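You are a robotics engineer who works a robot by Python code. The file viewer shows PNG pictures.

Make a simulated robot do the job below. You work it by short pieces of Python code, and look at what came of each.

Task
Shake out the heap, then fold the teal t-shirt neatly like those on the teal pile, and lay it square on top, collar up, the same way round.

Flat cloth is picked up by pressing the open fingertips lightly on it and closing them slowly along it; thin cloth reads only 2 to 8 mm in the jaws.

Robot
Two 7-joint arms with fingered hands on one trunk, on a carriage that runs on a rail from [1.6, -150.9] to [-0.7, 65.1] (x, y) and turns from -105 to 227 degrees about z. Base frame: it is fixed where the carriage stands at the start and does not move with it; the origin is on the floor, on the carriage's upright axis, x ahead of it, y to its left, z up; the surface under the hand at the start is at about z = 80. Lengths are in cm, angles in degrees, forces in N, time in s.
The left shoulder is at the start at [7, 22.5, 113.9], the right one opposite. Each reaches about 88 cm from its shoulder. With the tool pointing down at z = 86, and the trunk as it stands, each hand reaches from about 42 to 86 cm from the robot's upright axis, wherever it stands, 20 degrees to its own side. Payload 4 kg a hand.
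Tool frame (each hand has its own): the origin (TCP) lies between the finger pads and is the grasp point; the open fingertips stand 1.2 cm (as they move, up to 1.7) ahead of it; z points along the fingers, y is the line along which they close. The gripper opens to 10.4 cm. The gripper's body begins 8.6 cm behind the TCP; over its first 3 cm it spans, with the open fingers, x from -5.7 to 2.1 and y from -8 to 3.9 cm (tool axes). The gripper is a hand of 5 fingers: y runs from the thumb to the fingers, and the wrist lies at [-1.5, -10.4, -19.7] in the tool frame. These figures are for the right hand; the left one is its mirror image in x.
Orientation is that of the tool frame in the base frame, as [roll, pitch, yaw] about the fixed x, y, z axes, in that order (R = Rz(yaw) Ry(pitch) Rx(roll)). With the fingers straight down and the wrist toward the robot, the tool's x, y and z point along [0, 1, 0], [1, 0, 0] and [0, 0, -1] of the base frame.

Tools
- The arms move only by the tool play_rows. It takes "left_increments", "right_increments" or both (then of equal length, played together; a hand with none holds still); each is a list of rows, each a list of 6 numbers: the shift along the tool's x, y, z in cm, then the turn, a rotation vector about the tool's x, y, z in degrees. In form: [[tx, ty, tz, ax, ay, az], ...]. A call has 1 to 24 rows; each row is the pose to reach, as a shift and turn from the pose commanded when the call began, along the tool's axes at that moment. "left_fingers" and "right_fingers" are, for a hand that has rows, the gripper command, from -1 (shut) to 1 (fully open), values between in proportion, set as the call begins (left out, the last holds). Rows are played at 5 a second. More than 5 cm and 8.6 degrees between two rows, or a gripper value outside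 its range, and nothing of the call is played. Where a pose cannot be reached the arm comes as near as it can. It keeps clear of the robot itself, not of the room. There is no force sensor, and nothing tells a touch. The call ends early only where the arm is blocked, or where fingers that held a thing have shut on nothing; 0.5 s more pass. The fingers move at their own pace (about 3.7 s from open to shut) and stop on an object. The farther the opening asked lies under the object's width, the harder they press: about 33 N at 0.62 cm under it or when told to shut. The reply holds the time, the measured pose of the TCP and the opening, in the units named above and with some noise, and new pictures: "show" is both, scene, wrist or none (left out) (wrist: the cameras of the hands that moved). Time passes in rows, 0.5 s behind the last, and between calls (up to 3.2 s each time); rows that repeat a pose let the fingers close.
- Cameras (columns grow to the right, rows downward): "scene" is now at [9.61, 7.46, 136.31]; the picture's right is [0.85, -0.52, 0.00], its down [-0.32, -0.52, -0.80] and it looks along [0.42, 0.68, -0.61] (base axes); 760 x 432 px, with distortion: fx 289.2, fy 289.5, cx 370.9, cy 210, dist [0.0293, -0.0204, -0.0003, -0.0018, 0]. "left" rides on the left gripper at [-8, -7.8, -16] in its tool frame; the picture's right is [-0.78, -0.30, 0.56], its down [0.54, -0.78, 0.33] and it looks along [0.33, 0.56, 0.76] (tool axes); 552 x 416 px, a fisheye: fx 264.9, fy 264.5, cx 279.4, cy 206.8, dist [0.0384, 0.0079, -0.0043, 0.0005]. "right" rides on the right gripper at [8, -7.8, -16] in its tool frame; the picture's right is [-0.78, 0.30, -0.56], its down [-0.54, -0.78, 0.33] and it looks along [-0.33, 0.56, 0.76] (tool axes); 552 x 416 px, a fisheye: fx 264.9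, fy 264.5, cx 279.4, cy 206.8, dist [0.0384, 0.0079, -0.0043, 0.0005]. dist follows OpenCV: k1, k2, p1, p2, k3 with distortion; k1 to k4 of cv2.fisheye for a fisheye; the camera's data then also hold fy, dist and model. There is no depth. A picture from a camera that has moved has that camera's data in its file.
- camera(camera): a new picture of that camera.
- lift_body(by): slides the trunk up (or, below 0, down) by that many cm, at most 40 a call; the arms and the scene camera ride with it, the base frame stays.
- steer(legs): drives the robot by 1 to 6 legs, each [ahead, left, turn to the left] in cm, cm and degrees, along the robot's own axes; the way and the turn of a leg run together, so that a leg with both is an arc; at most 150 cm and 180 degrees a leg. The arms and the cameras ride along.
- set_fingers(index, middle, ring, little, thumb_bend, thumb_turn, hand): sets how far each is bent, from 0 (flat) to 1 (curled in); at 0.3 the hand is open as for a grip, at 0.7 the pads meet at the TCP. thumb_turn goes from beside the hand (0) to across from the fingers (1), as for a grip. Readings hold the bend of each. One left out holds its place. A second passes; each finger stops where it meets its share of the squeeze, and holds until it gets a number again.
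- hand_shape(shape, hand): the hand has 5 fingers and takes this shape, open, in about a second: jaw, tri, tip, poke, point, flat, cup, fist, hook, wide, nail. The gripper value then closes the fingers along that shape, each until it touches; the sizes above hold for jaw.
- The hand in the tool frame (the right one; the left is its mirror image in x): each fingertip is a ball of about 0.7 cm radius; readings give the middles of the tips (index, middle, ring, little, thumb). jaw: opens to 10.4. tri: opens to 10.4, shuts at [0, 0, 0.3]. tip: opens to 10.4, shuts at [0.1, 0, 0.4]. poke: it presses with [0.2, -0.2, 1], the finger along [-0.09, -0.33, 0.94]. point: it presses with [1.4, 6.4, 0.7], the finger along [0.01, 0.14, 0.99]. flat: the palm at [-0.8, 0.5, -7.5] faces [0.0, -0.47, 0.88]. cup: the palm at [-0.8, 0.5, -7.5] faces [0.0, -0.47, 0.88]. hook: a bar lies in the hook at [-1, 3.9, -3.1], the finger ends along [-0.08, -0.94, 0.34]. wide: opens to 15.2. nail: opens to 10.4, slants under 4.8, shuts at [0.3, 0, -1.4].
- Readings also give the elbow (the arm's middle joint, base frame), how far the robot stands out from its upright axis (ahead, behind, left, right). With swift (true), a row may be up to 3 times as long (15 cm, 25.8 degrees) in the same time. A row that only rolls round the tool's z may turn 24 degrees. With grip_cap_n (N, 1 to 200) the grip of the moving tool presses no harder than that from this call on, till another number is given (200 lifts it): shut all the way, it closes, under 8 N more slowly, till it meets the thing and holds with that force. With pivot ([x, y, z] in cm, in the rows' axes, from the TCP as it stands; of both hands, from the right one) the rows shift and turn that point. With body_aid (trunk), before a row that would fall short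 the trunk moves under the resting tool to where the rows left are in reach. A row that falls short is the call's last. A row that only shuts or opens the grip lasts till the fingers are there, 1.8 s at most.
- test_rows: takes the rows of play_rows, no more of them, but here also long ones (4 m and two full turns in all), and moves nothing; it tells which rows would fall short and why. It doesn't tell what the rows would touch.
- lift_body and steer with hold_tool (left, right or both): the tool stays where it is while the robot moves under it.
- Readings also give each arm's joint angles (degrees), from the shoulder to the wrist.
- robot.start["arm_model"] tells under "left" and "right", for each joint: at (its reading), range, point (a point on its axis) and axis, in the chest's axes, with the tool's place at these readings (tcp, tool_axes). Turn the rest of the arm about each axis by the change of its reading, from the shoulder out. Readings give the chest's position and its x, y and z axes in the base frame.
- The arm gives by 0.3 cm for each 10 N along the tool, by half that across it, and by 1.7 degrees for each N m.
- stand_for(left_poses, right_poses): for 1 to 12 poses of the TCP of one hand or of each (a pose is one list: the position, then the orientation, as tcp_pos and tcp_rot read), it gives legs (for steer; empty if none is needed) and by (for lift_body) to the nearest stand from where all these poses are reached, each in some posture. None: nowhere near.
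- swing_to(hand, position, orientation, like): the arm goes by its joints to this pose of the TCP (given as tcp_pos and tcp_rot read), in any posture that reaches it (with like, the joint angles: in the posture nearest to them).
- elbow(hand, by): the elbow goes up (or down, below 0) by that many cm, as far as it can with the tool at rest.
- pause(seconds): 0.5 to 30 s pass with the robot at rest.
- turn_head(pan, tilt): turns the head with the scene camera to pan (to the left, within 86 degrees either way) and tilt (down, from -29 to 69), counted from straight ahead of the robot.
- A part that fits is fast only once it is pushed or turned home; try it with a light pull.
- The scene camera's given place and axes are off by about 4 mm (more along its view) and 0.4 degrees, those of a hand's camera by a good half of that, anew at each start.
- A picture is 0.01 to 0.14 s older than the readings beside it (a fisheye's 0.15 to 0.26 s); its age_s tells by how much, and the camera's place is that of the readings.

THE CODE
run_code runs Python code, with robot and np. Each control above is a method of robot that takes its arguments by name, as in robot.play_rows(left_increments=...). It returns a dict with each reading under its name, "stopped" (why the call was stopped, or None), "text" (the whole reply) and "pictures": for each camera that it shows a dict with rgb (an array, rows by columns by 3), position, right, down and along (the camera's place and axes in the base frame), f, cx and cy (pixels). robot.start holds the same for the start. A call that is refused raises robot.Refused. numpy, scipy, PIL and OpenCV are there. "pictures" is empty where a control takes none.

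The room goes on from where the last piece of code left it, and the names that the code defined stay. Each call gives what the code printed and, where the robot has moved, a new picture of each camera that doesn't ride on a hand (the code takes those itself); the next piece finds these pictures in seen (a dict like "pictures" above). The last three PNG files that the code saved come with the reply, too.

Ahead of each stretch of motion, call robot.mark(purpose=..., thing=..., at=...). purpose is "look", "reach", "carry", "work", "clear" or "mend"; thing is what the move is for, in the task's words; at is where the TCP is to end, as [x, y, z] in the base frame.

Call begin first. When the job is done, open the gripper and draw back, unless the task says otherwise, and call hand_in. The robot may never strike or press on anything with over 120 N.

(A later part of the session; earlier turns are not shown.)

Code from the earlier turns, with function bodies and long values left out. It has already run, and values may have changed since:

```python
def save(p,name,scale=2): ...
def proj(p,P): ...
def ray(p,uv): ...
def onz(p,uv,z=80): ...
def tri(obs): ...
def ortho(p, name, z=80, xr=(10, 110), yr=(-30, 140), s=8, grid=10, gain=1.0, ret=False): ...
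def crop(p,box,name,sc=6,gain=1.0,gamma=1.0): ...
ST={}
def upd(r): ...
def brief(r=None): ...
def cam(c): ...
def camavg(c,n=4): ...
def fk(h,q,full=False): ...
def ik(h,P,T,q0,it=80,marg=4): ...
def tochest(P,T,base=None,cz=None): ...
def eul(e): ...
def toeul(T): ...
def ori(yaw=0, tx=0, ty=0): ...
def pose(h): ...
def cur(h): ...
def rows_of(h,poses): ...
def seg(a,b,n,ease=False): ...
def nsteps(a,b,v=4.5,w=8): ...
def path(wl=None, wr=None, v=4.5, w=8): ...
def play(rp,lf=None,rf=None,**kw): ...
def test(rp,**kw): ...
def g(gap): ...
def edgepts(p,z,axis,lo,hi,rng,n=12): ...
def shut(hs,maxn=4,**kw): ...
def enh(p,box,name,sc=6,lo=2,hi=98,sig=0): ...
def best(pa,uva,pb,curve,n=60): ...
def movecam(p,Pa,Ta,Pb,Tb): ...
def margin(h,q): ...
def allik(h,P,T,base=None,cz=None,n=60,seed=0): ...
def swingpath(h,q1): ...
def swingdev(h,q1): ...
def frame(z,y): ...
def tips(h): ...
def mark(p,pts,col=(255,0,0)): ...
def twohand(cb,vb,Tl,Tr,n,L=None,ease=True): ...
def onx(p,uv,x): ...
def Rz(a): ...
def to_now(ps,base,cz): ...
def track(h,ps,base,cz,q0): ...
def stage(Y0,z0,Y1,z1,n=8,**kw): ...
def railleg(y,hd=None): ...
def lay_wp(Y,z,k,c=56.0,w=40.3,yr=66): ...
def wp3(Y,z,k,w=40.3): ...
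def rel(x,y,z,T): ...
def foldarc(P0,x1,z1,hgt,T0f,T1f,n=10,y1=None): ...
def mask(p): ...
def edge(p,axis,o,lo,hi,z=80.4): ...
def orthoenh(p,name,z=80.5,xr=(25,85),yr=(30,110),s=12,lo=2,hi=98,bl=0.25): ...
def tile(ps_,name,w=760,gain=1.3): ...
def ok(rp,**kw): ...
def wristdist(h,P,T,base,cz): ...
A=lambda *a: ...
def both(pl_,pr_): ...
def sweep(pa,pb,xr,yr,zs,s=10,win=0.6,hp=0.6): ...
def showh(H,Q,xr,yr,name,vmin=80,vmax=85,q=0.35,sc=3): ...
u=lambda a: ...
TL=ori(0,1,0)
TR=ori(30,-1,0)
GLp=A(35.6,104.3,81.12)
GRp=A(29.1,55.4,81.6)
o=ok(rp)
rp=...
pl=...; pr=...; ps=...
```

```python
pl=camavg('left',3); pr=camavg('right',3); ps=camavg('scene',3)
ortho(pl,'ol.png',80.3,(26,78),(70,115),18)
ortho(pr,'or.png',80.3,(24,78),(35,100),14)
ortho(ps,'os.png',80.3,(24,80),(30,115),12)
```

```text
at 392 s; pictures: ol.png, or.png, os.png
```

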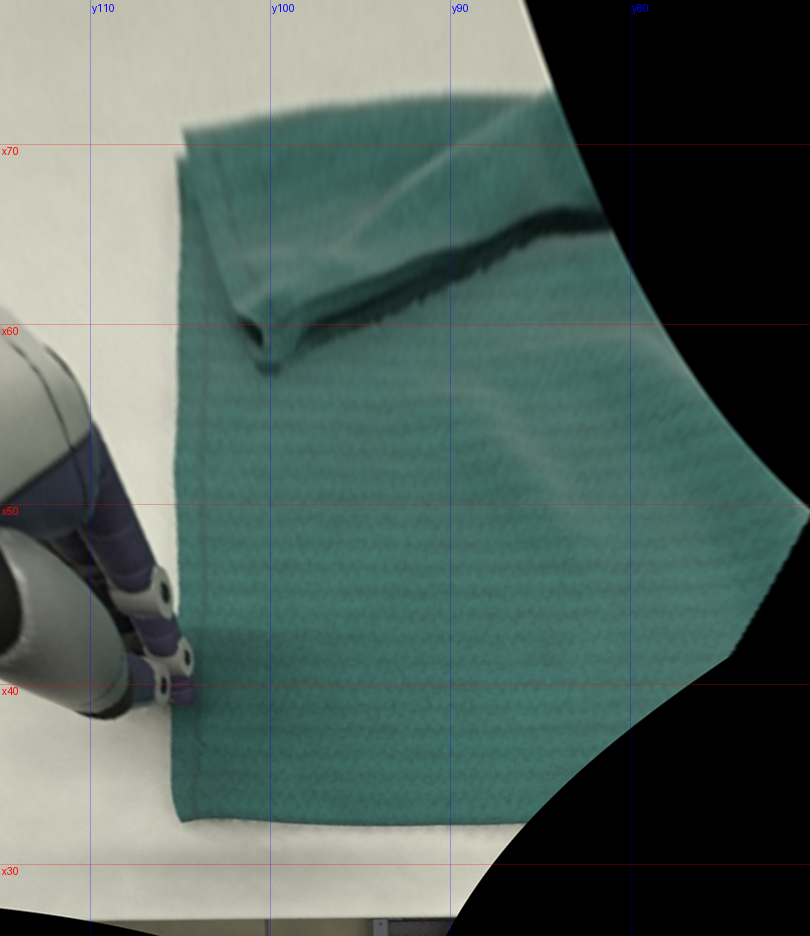

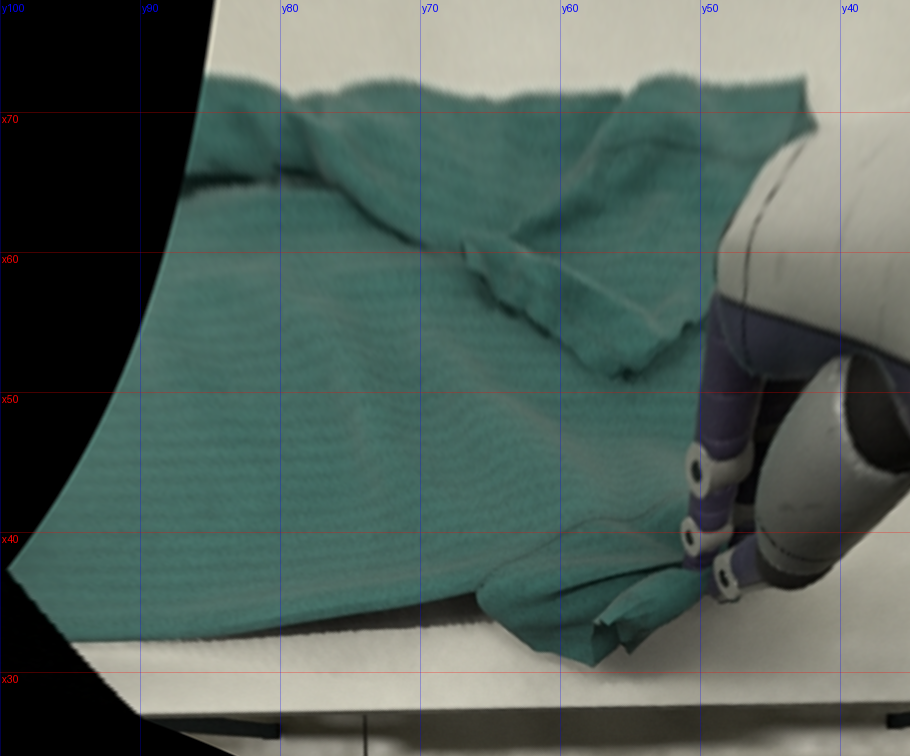

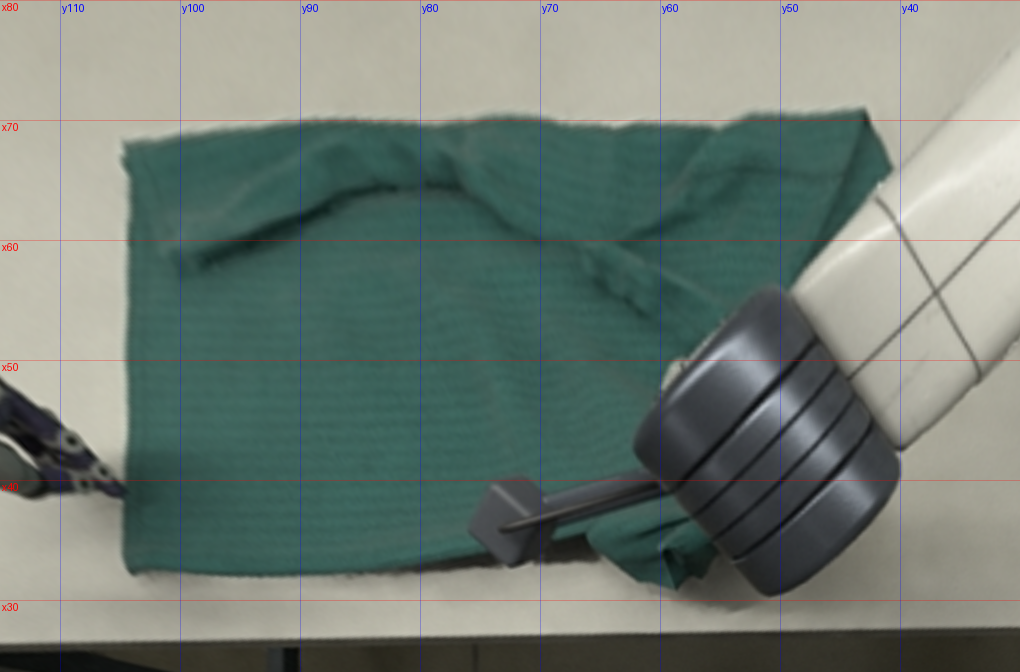

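```python
for yaw in (-60,-75,-90):
    T=ori(yaw,1,0)
    rp=path(wl=[(A(34.6,100.8,84),T),(A(34.6,100.8,81.3),T),(A(37,100.8,86),T),(A(43,100.8,88),T),(A(51,100.8,83),T)])
    print(yaw,ok(rp))
    tr=track('left',[rp['left'][i] for i in range(0,len(rp['left']),2)]+[rp['left'][-1]],ST['robot x, y, heading'],113.9,ST['left_joint angles'])
    for t in tr[-6:]: print('  ',t)
crop(pr,(110,110,330,310),'c.png',5)
print(ST.keys())
```

```text
-60 (True, 'every row is in reach')
   (np.float64(0.0), 41, [14, 83, -24, 83, 122, -67, -78], [10.0, 56.0, -4.0], [41.0, 60.0, -10.0])
   (np.float64(0.0), 41, [14, 78, -22, 80, 118, -73, -84], [11.0, 56.0, -7.0], [42.0, 60.0, -13.0])
   (np.float64(0.0), 34, [25, 75, -23, 79, 114, -81, -78], [13.0, 55.0, -8.0], [44.0, 60.0, -8.0])
   (np.float64(0.0), 27, [45, 66, -33, 68, 106, -88, -76], [19.0, 53.0, -9.0], [50.0, 59.0, -6.0])
   (np.float64(0.0), 27, [55, 56, -41, 53, 101, -87, -82], [24.0, 50.0, -10.0], [55.0, 58.0, -10.0])
   (np.float64(0.0), 28, [60, 50, -45, 43, 100, -87, -86], [28.0, 48.0, -10.0], [58.0, 58.0, -11.0])
-75 (True, 'every row is in reach')
   (np.float64(0.0), 31, [22, 75, -23, 77, 115, -84, -88], [12.0, 55.0, -8.0], [44.0, 61.0, -10.0])
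   (np.float64(0.0), 27, [26, 72, -28, 74, 113, -87, -95], [13.0, 55.0, -9.0], [45.0, 61.0, -13.0])
   (np.float64(0.0), 23, [38, 72, -34, 72, 113, -92, -91], [16.0, 54.0, -8.0], [47.0, 60.0, -8.0])
   (np.float64(0.0), 18, [57, 63, -46, 60, 108, -96, -91], [22.0, 52.0, -8.0], [53.0, 59.0, -6.0])
   (np.float64(0.0), 19, [65, 51, -53, 41, 105, -95, -99], [28.0, 48.0, -8.0], [58.0, 58.0, -10.0])
   (np.float64(0.0), 19, [70, 43, -56, 24, 102, -96, -106], [32.0, 44.0, -8.0], [61.0, 58.0, -11.0])
-90 (False, 'left hand would fall short: row 20 (row 20: the arm is stretched; short by 1.7 cm and 0.0 degrees; no clear posture reaches the last pose from here; it does with the tool turned by [30.0, 0.0, 0.0] degrees about the base axes; with body_aid the robot looks for a place from which the rows are in reach)')
   (np.float64(0.0), 20, [36, 72, -35, 71, 113, -94, -100], [15.0, 54.0, -9.0], [47.0, 61.0, -10.0])
   (np.float64(0.0), 19, [40, 70, -43, 68, 113, -95, -108], [16.0, 54.0, -9.0], [48.0, 60.0, -13.0])
   (np.float64(0.0), 15, [53, 70, -51, 66, 114, -99, -105], [18.0, 54.0, -7.0], [50.0, 60.0, -8.0])
   (np.float64(0.0), 12, [68, 60, -62, 52, 112, -103, -106], [25.0, 51.0, -6.0], [56.0, 59.0, -6.0])
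   (np.float64(0.0), 11, [74, 44, -67, 26, 108, -104, -118], [32.0, 45.0, -6.0], [61.0, 58.0, -10.0])
   (np.float64(0.9), 4, [77, 34, -66, 7, 102, -103, -127], [36.0, 40.0, -6.0], [63.0, 57.0, -11.0])
dict_keys(['stopped', 't', 'left_tcp_pos', 'left_tcp_rot', 'left_finger_gap', 'left_shape', 'left_bend', 'left_fingertips', 'left_joint angles', 'left_elbow', 'right_tcp_pos', 'right_tcp_rot', 'right_finger_gap', 'right_shape', 'right_bend', 'right_fingertips', 'right_joint angles', 'right_elbow', 'trunk travel left (down, up)', 'robot x, y, heading', 'stands out', 'chest position', 'chest axes', 'head pan, tilt', "left joints allow a turn about the tool's z of", "right joints allow a turn about the tool's z of", 'cut short'])
at 392 s; pictures: scene, c.png
```

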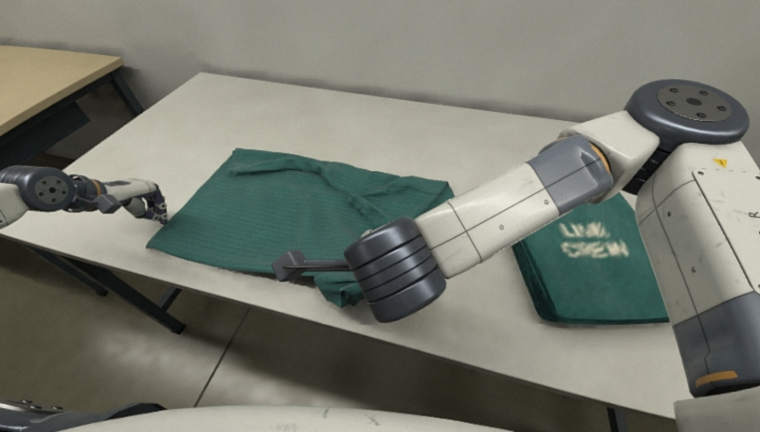

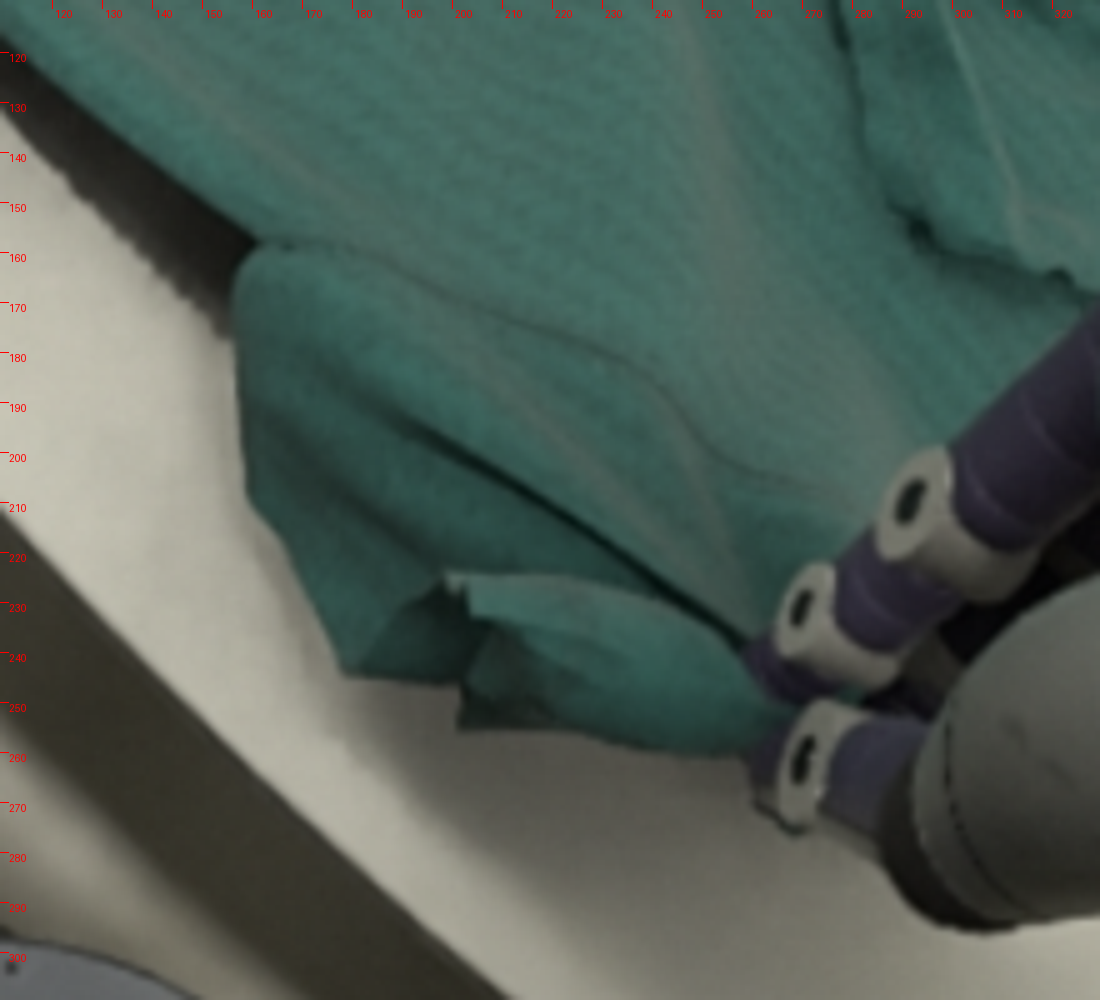

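```python
robot.mark(purpose='mend',thing='near hem corner of the teal t-shirt (pinch slipped)',at=[34.5,100.7,81.4])
TL=ori(-75,1,0)
rp=path(wl=[(A(34.5,100.7,83.6),TL)],wr=[(A(32.0,53.6,91.6),ori(15,-5,0))],v=3,w=7)
print(ok(rp),len(rp['left']))
play(rp,lf=g(6.0)); brief(); print(ST['left_fingertips']); print(tips('left').round(2))
pl=camavg('left',2); pr=camavg('right',2); ps=cam('scene')
save(pl,'l.png'); ortho(pl,'ol.png',80.3,(24,78),(50,115),14)
```

```text
(True, 'every row is in reach') 11
t 395.7 stopped None base [-0.31, 44.11, 10.0] chest [-0.42, 44.45, 113.92]
  left [34.53, 100.63, 83.67] [179.1, 0.0, 15.2] gap 5.93 q [25.0, 73.6, -25.1, 76.6, 113.3, -88.4, -92.2] elb [3.0, 100.7, 105.2]
  right [31.98, 53.56, 91.55] [-175.0, -0.2, 105.0] gap 0.0 q [94.2, 10.2, -96.8, 133.7, -119.3, 98.0, -61.9] elb [44.3, 25.3, 116.2]
[[-0.62, 3.73, 0.38], [1.1, 3.7, 0.36], [2.82, 3.78, 0.0], [4.24, 3.87, -1.26], [0.05, -3.78, 0.29]]
[[ 34.91  96.86  83.35]
 [ 36.56  97.34  83.37]
 [ 38.24  97.72  83.73]
 [ 39.63  98.03  84.99]
 [ 33.59 104.29  83.32]]
at 396 s; pictures: scene, l.png, ol.png
```

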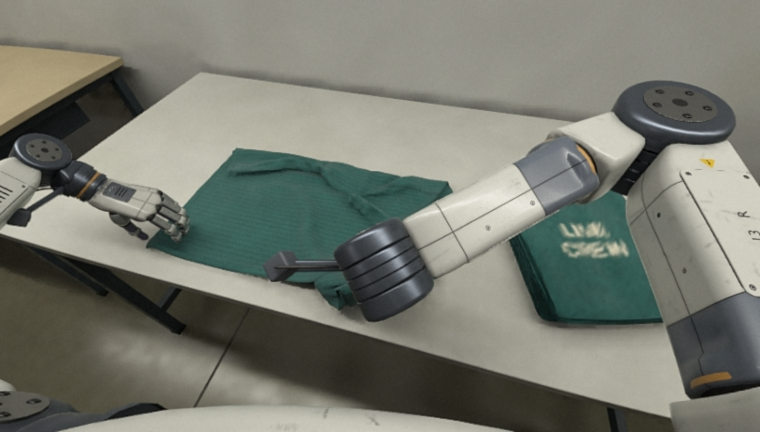

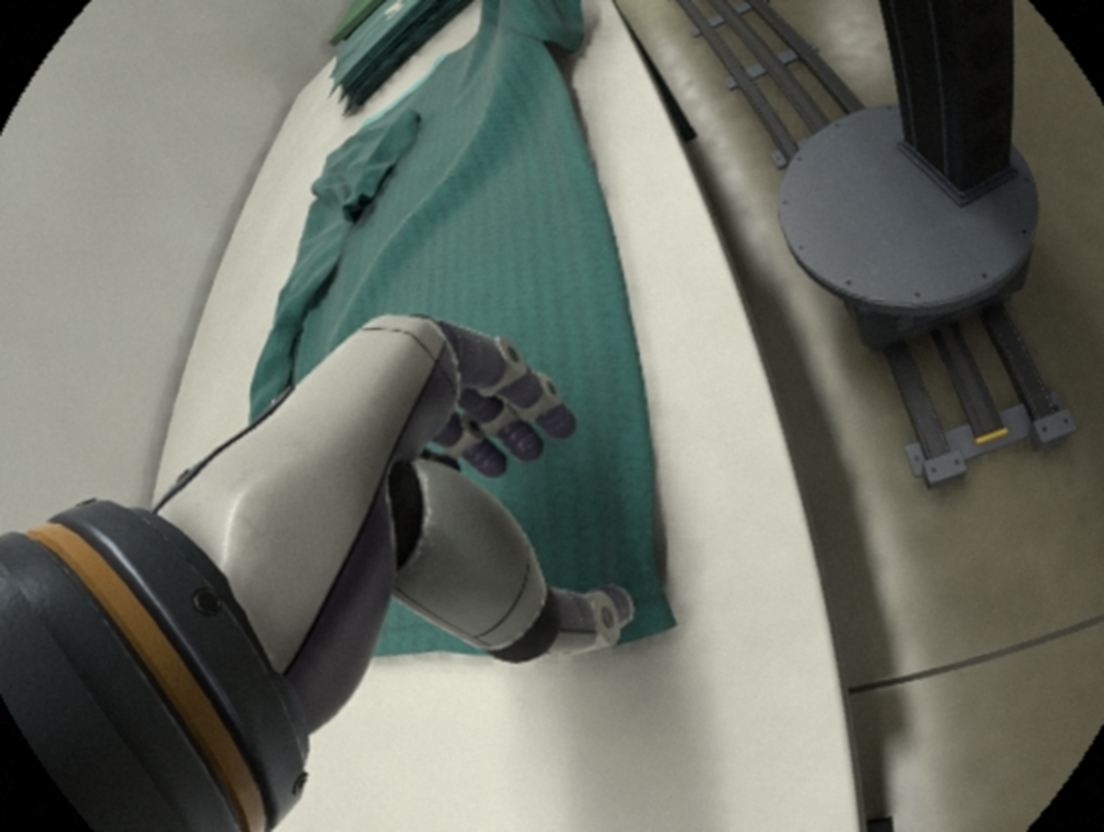

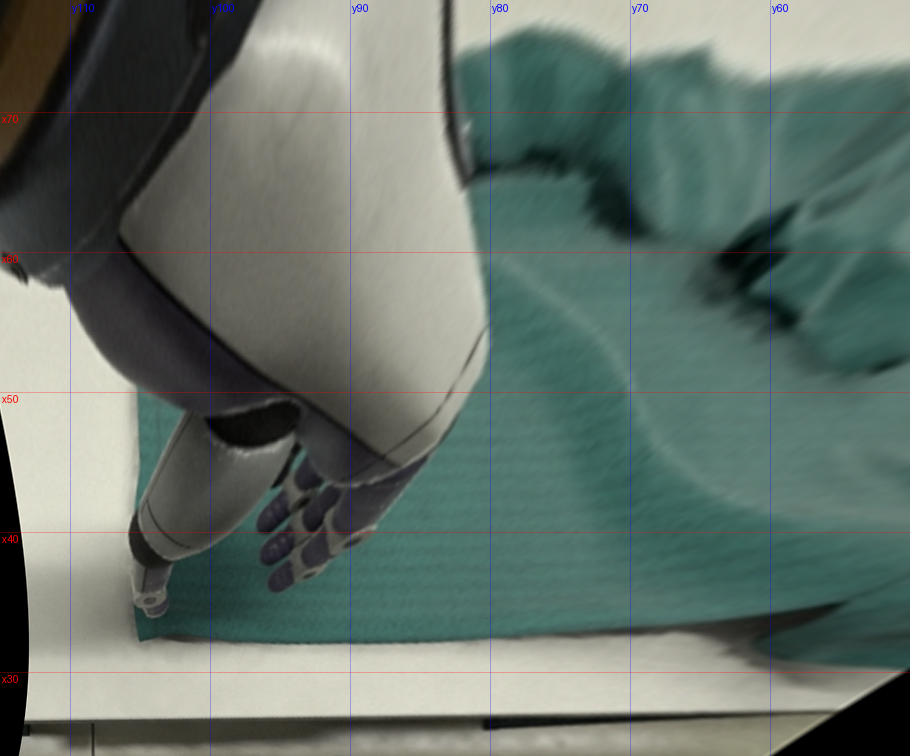

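```python
rp=path(wl=[(A(34.45,100.3,82.0),TL),(A(34.45,100.3,81.15),TL)],wr=[(A(32.0,54.2,91.3),ori(15,-5,0)),(A(32.0,54.6,91.1),ori(15,-5,0))],v=1.7)
play(rp); print(tips('left').round(2))
shut(['left']); brief(); print(tips('left').round(2))
pl=camavg('left',2); crop(pl,(180,130,400,350),'c.png',4)
```

```text
[[ 34.8   96.48  81.02]
 [ 36.45  96.96  81.04]
 [ 38.13  97.34  81.4 ]
 [ 39.52  97.65  82.67]
 [ 33.48 103.91  80.99]]
left gap 0.0 [0.7, 0.71, 0.72, 0.72, 0.69, 1.0] [[-0.55, 0.29, 0.5], [1.19, 0.34, 0.52], [2.8, 0.05, 0.11], [4.24, 0.21, -1.12], [0.11, -1.06, 0.32]]
t 400.1 stopped None base [-0.31, 44.11, 10.0] chest [-0.45, 44.39, 113.92]
  left [34.47, 100.25, 81.45] [179.1, -0.2, 15.2] gap 0.0 q [22.9, 72.4, -25.4, 76.2, 112.7, -86.0, -93.8] elb [2.9, 100.5, 104.4]
  right [31.98, 54.54, 91.09] [-175.0, -0.2, 105.0] gap 0.0 q [93.7, 8.5, -97.3, 131.8, -120.0, 97.7, -61.9] elb [44.2, 26.3, 115.9]
[[ 34.02  99.82  80.95]
 [ 35.71 100.23  80.94]
 [ 37.19 100.93  81.35]
 [ 38.61 101.17  82.59]
 [ 34.3  101.3   81.11]]
at 400 s; pictures: scene, c.png
```

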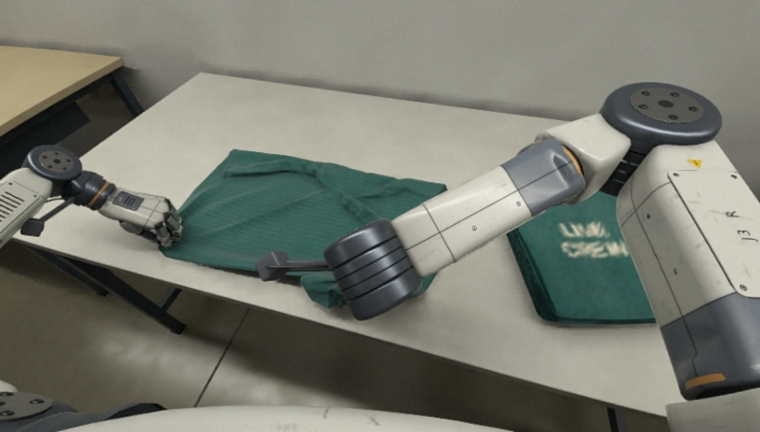

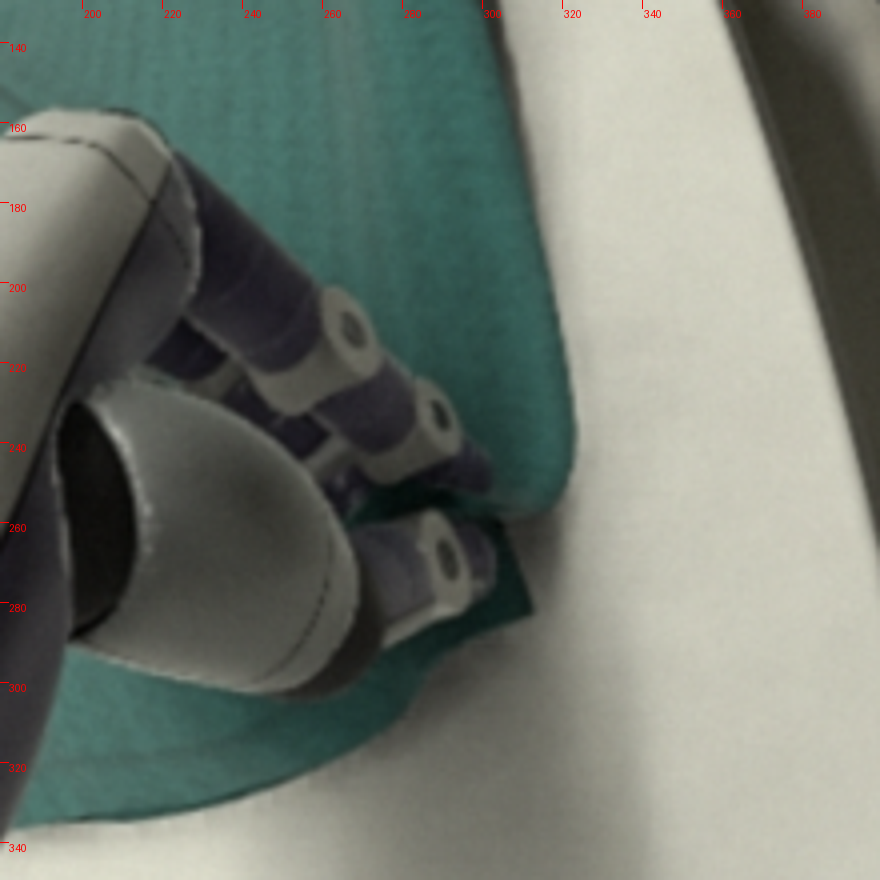

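```python
robot.mark(purpose='work',thing='near side of the teal t-shirt',at=[51,100.5,83])
rp=path(wl=[(A(34.6,100.3,82.4),TL),(A(35.2,100.5,84.2),TL)],v=1.5)
play(rp); brief(); print(ST['left_fingertips'])
pl=camavg('left',2); crop(pl,(180,130,400,350),'c.png',4); save(cam('scene'),'s.png')
```

```text
t 401.2 stopped None base [-0.31, 44.11, 10.0] chest [-0.4, 44.45, 113.92]
  left [35.18, 100.43, 84.19] [179.1, 0.1, 15.2] gap 0.0 q [26.7, 72.4, -24.9, 76.3, 112.0, -89.6, -91.0] elb [3.6, 100.6, 104.8]
  right [32.02, 54.59, 91.09] [-175.0, -0.2, 105.0] gap 0.0 q [93.8, 8.5, -97.3, 131.8, -119.9, 97.7, -61.9] elb [44.2, 26.3, 115.9]
[[-0.55, 0.29, 0.5], [1.11, 0.34, 0.43], [2.8, 0.05, 0.11], [4.24, 0.21, -1.12], [0.11, -1.06, 0.32]]
at 402 s; pictures: scene, c.png, s.png
```

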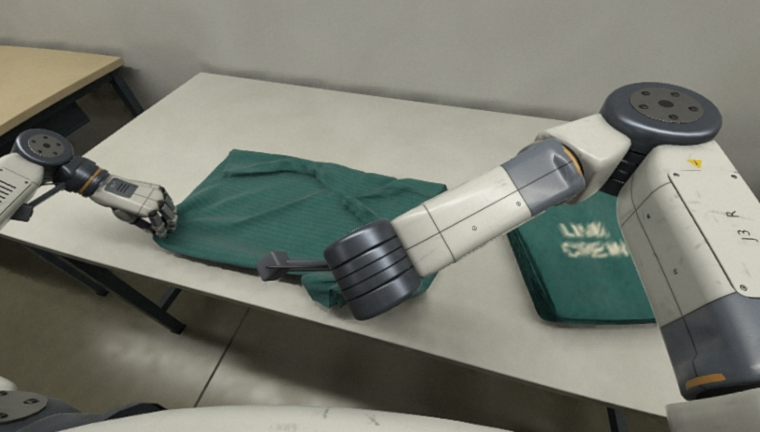

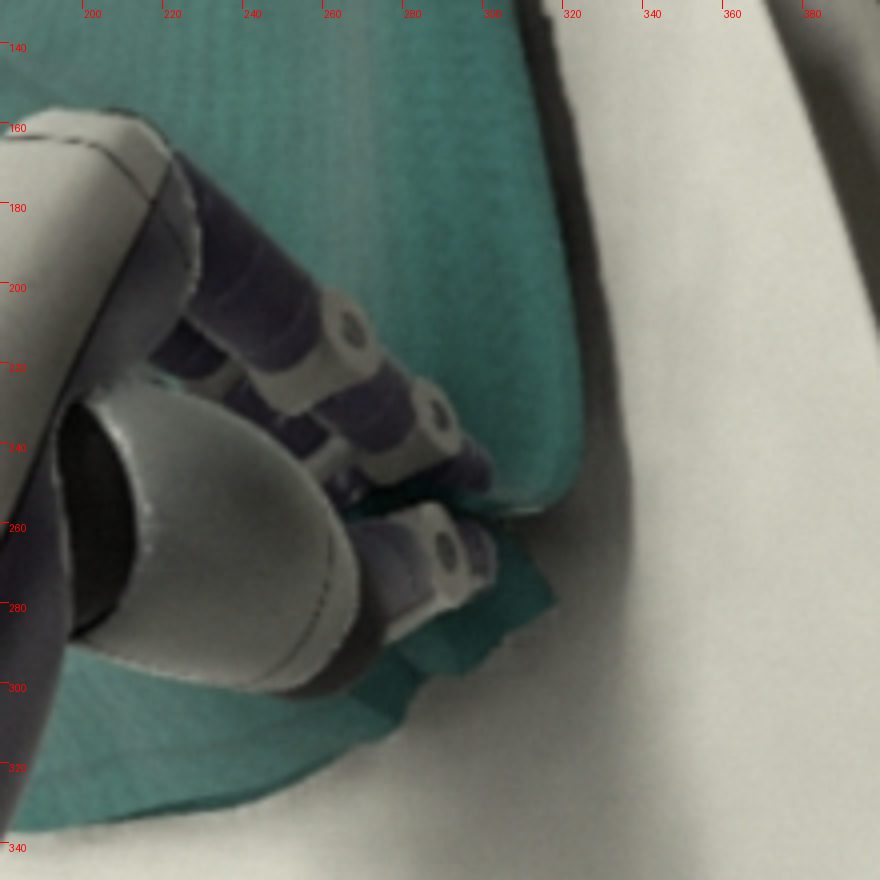

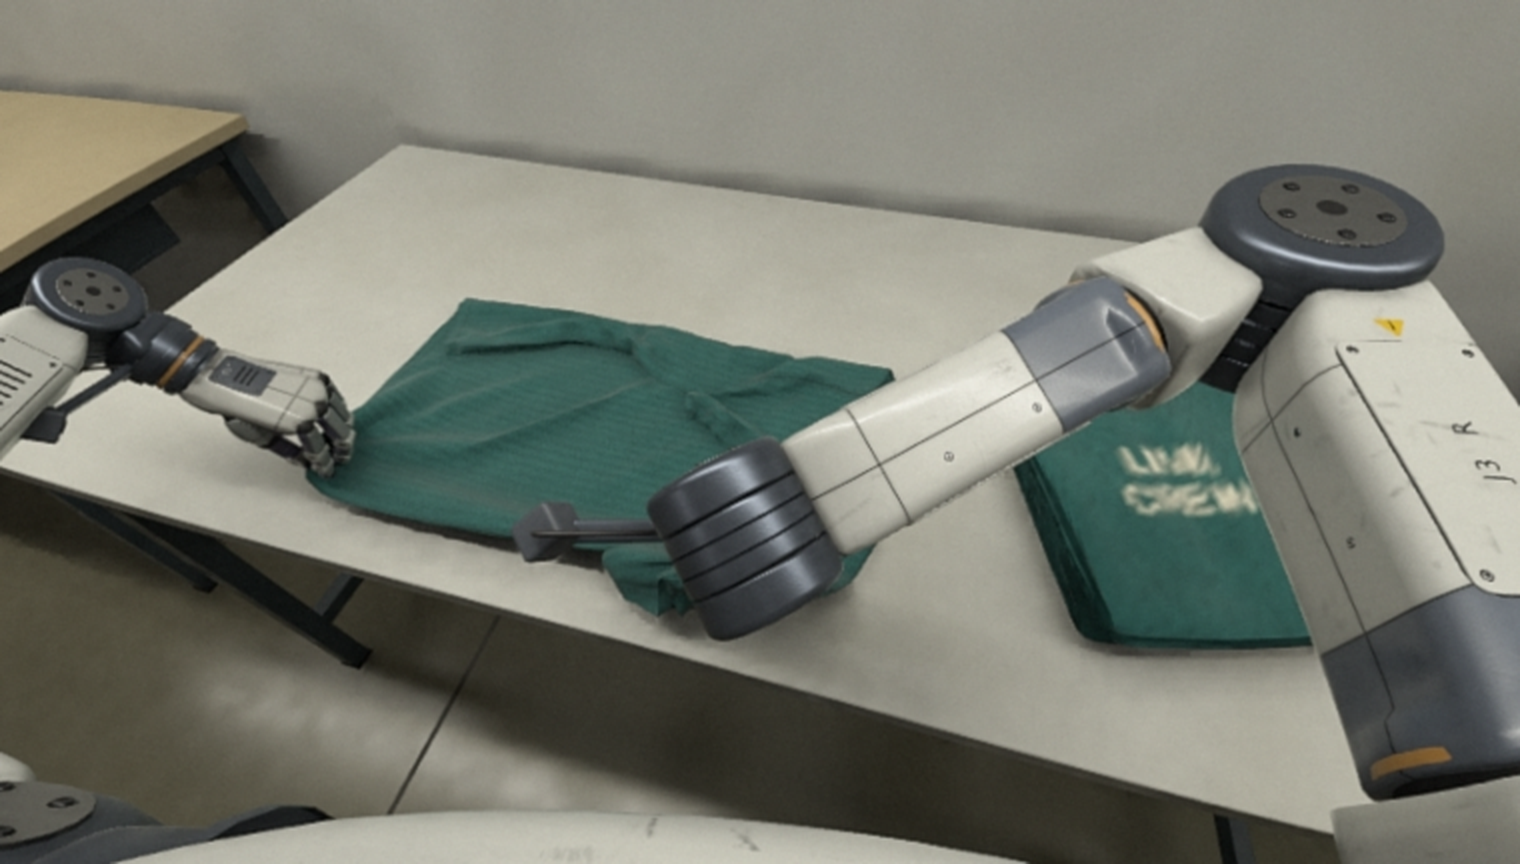

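```python
pl=camavg('left',3); pr=camavg('right',3); ps=camavg('scene',3)
ortho(ps,'os.png',80.3,(24,80),(30,115),12)
ortho(pr,'or.png',80.3,(24,78),(35,100),14)
tile([pl,pr],'h.png')
```

```text
at 402 s; pictures: os.png, or.png, h.png
```

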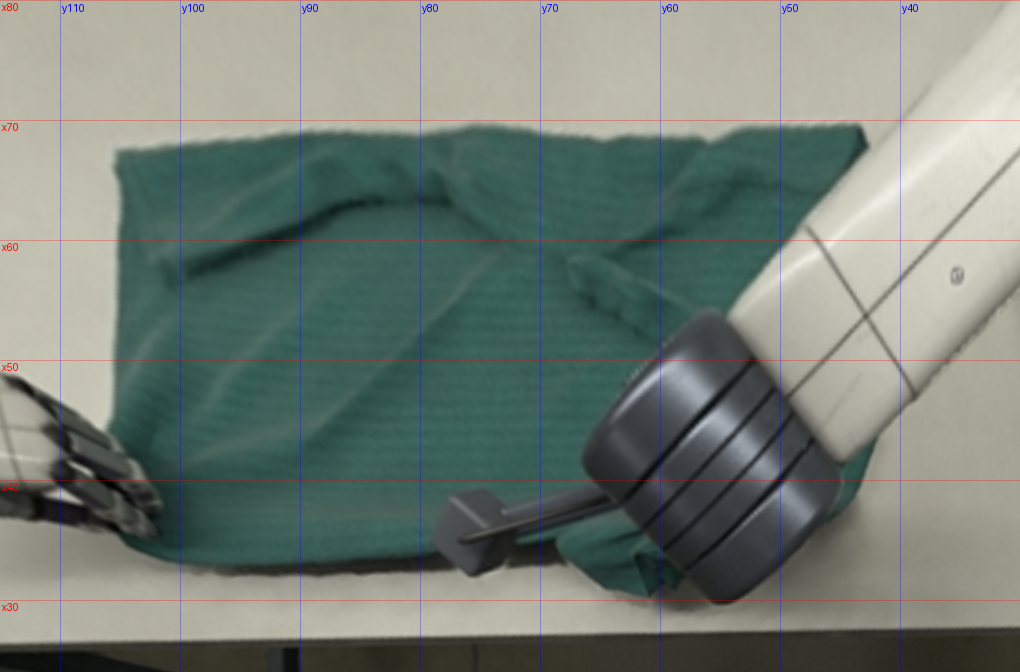

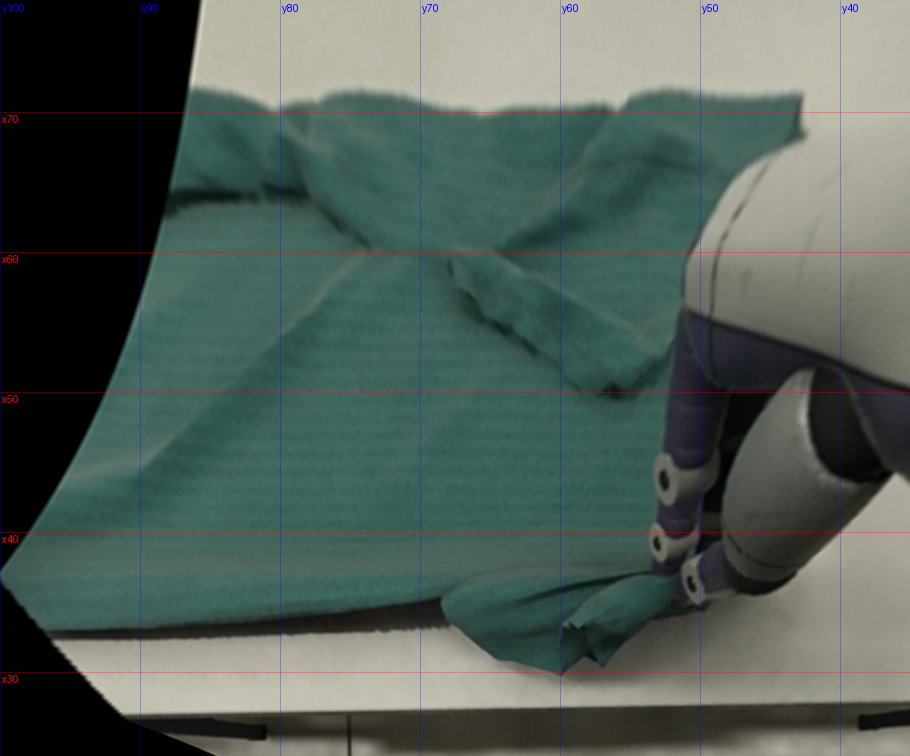

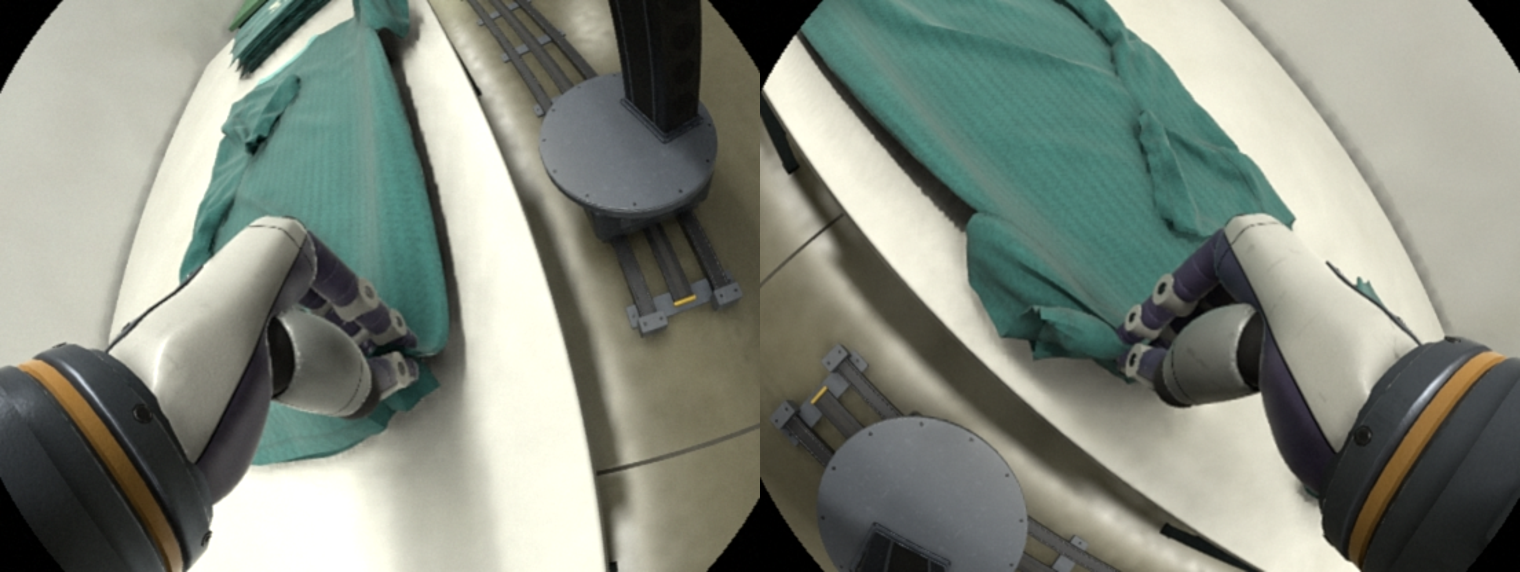

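```python
wl=[(A(37.8,100.5,86.2),TL),(A(41.8,100.5,87.2),TL),(A(45,100.5,86.2),TL),(A(47,100.5,84.6),TL)]
wr=[(A(36.5,54.6,92.3),ori(10,-5,0)),(A(42,54.5,92.8),ori(3,-5,0)),(A(47,54.4,91.2),ori(-4,-6,0)),(A(51,54.4,88.2),ori(-10,-8,0))]
rp=path(wl=wl,wr=wr,v=2.2)
print(ok(rp),len(rp['left']))
if ok(rp)[0]:
    play(rp); brief(); print(ST['left_fingertips'],ST['right_fingertips'])
    pl=camavg('left',3); pr=camavg('right',3); ps=camavg('scene',3)
    save(ps,'s.png'); ortho(ps,'os.png',80.3,(24,80),(30,115),12); tile([pl,pr],'h.png')
```

```text
(True, 'every row is in reach') 12
t 404.7 stopped None base [-0.31, 44.11, 10.0] chest [-0.42, 44.44, 113.87]
  left [46.99, 100.48, 84.65] [179.1, 0.1, 15.2] gap 0.0 q [55.3, 50.6, -33.4, 48.1, 93.3, -100.0, -94.4] elb [17.3, 96.3, 102.5]
  right [51.05, 54.38, 88.19] [-172.3, -0.1, 79.8] gap 0.0 q [90.3, 14.8, -98.4, 100.6, -119.3, 90.4, -72.0] elb [44.4, 22.5, 113.8]
[[-0.55, 0.29, 0.5], [1.11, 0.34, 0.43], [2.8, 0.05, 0.11], [4.24, 0.21, -1.12], [0.11, -1.06, 0.32]] [[0.68, 0.34, 0.38], [-1.17, 0.03, 0.37], [-2.79, -0.06, -0.03], [-4.34, 0.15, -1.14], [-0.06, -0.81, 0.3]]
at 405 s; pictures: scene, s.png, os.png, h.png
```

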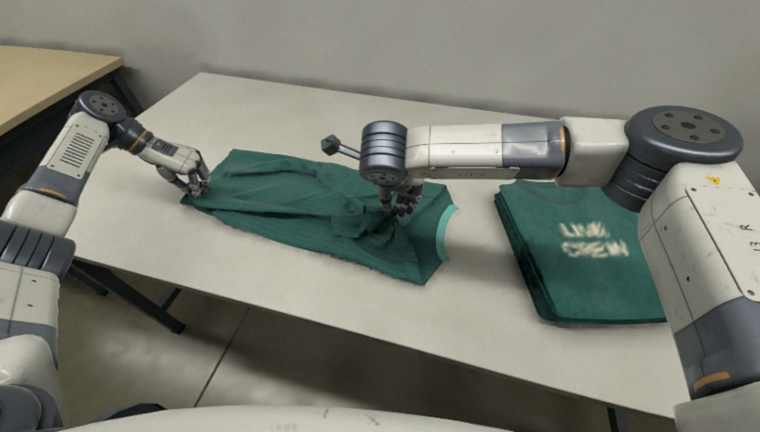

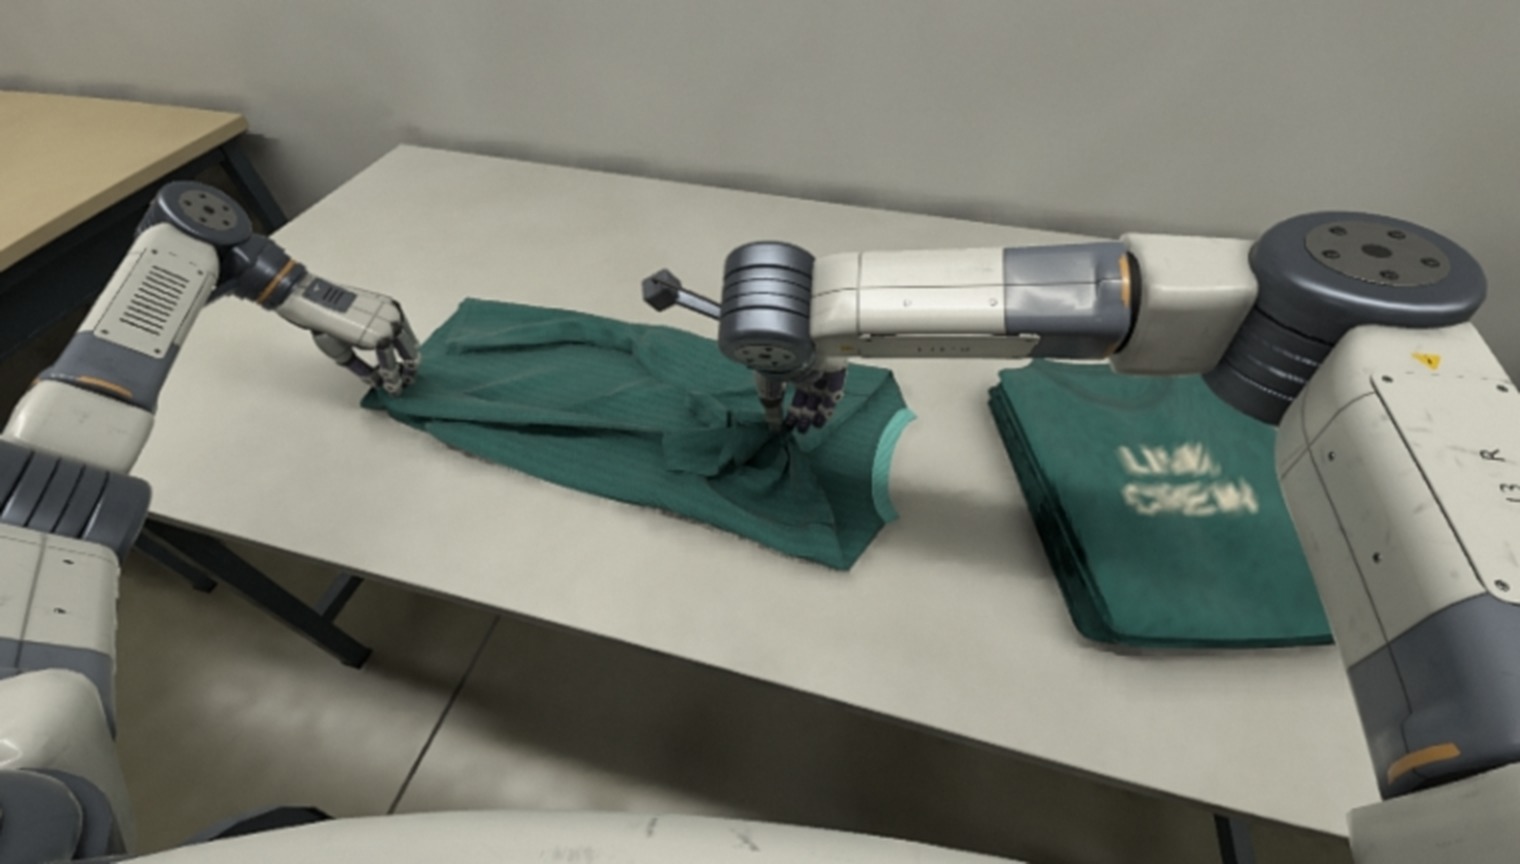

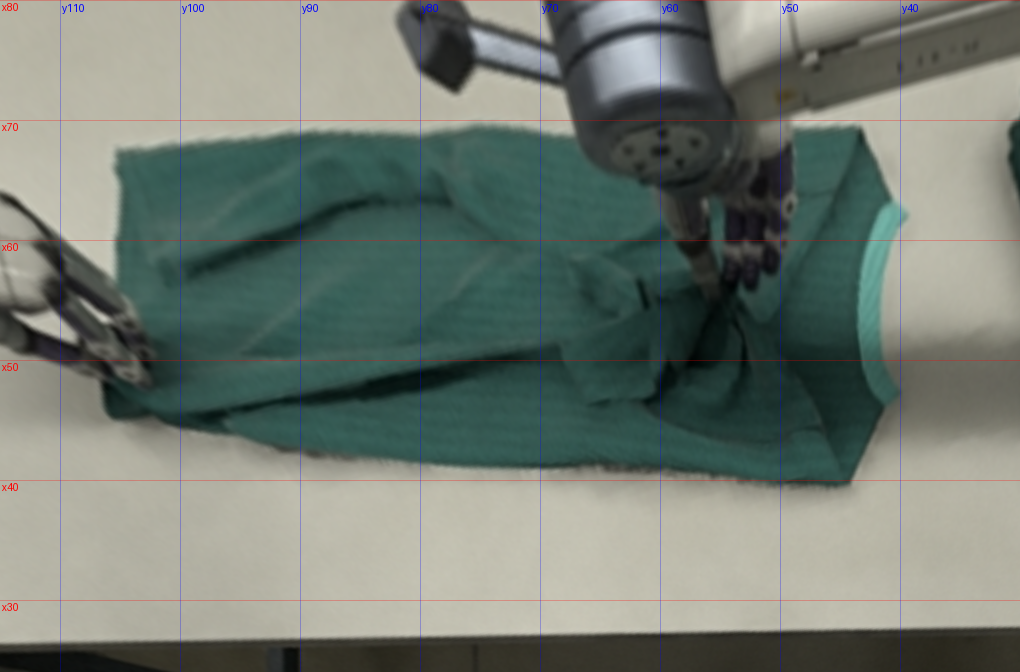

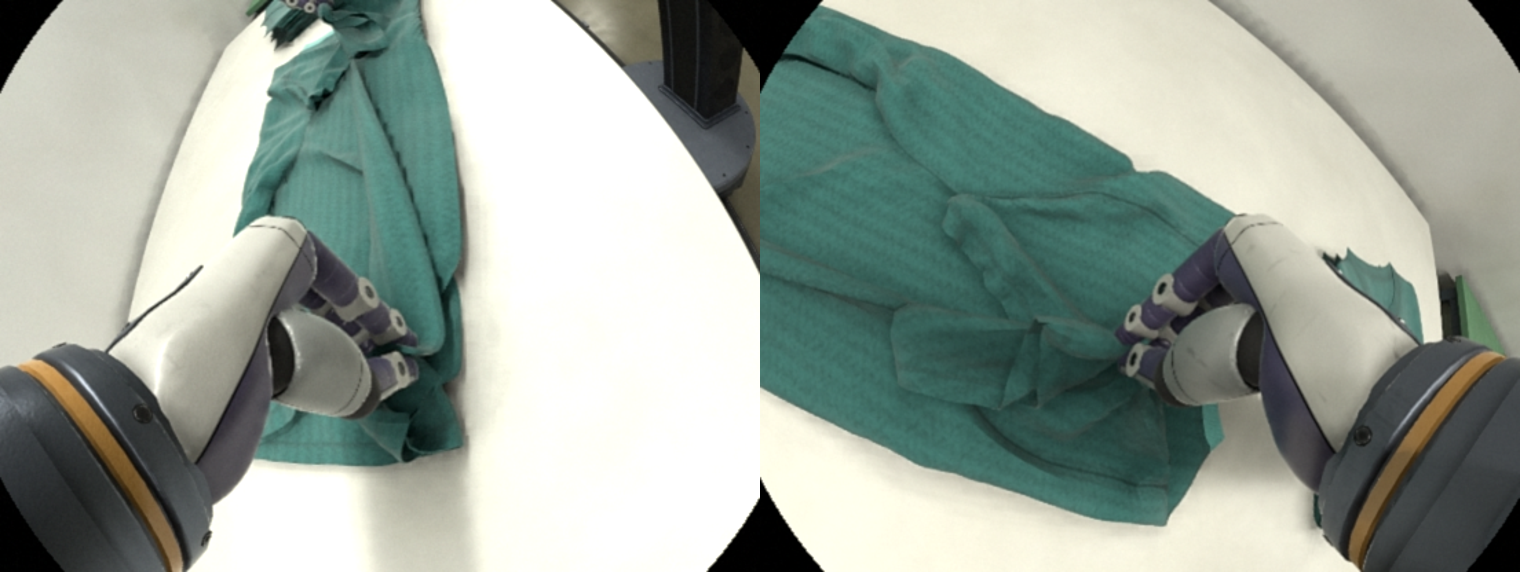

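```python
ortho(pl,'ol.png',80.6,(34,72),(65,112),20,gain=1.3)
ortho(pr,'or.png',80.6,(34,74),(35,85),20,gain=1.3)
crop(ps,(160,150,470,300),'c.png',5,1.6)
```

```text
at 405 s; pictures: ol.png, or.png, c.png
```

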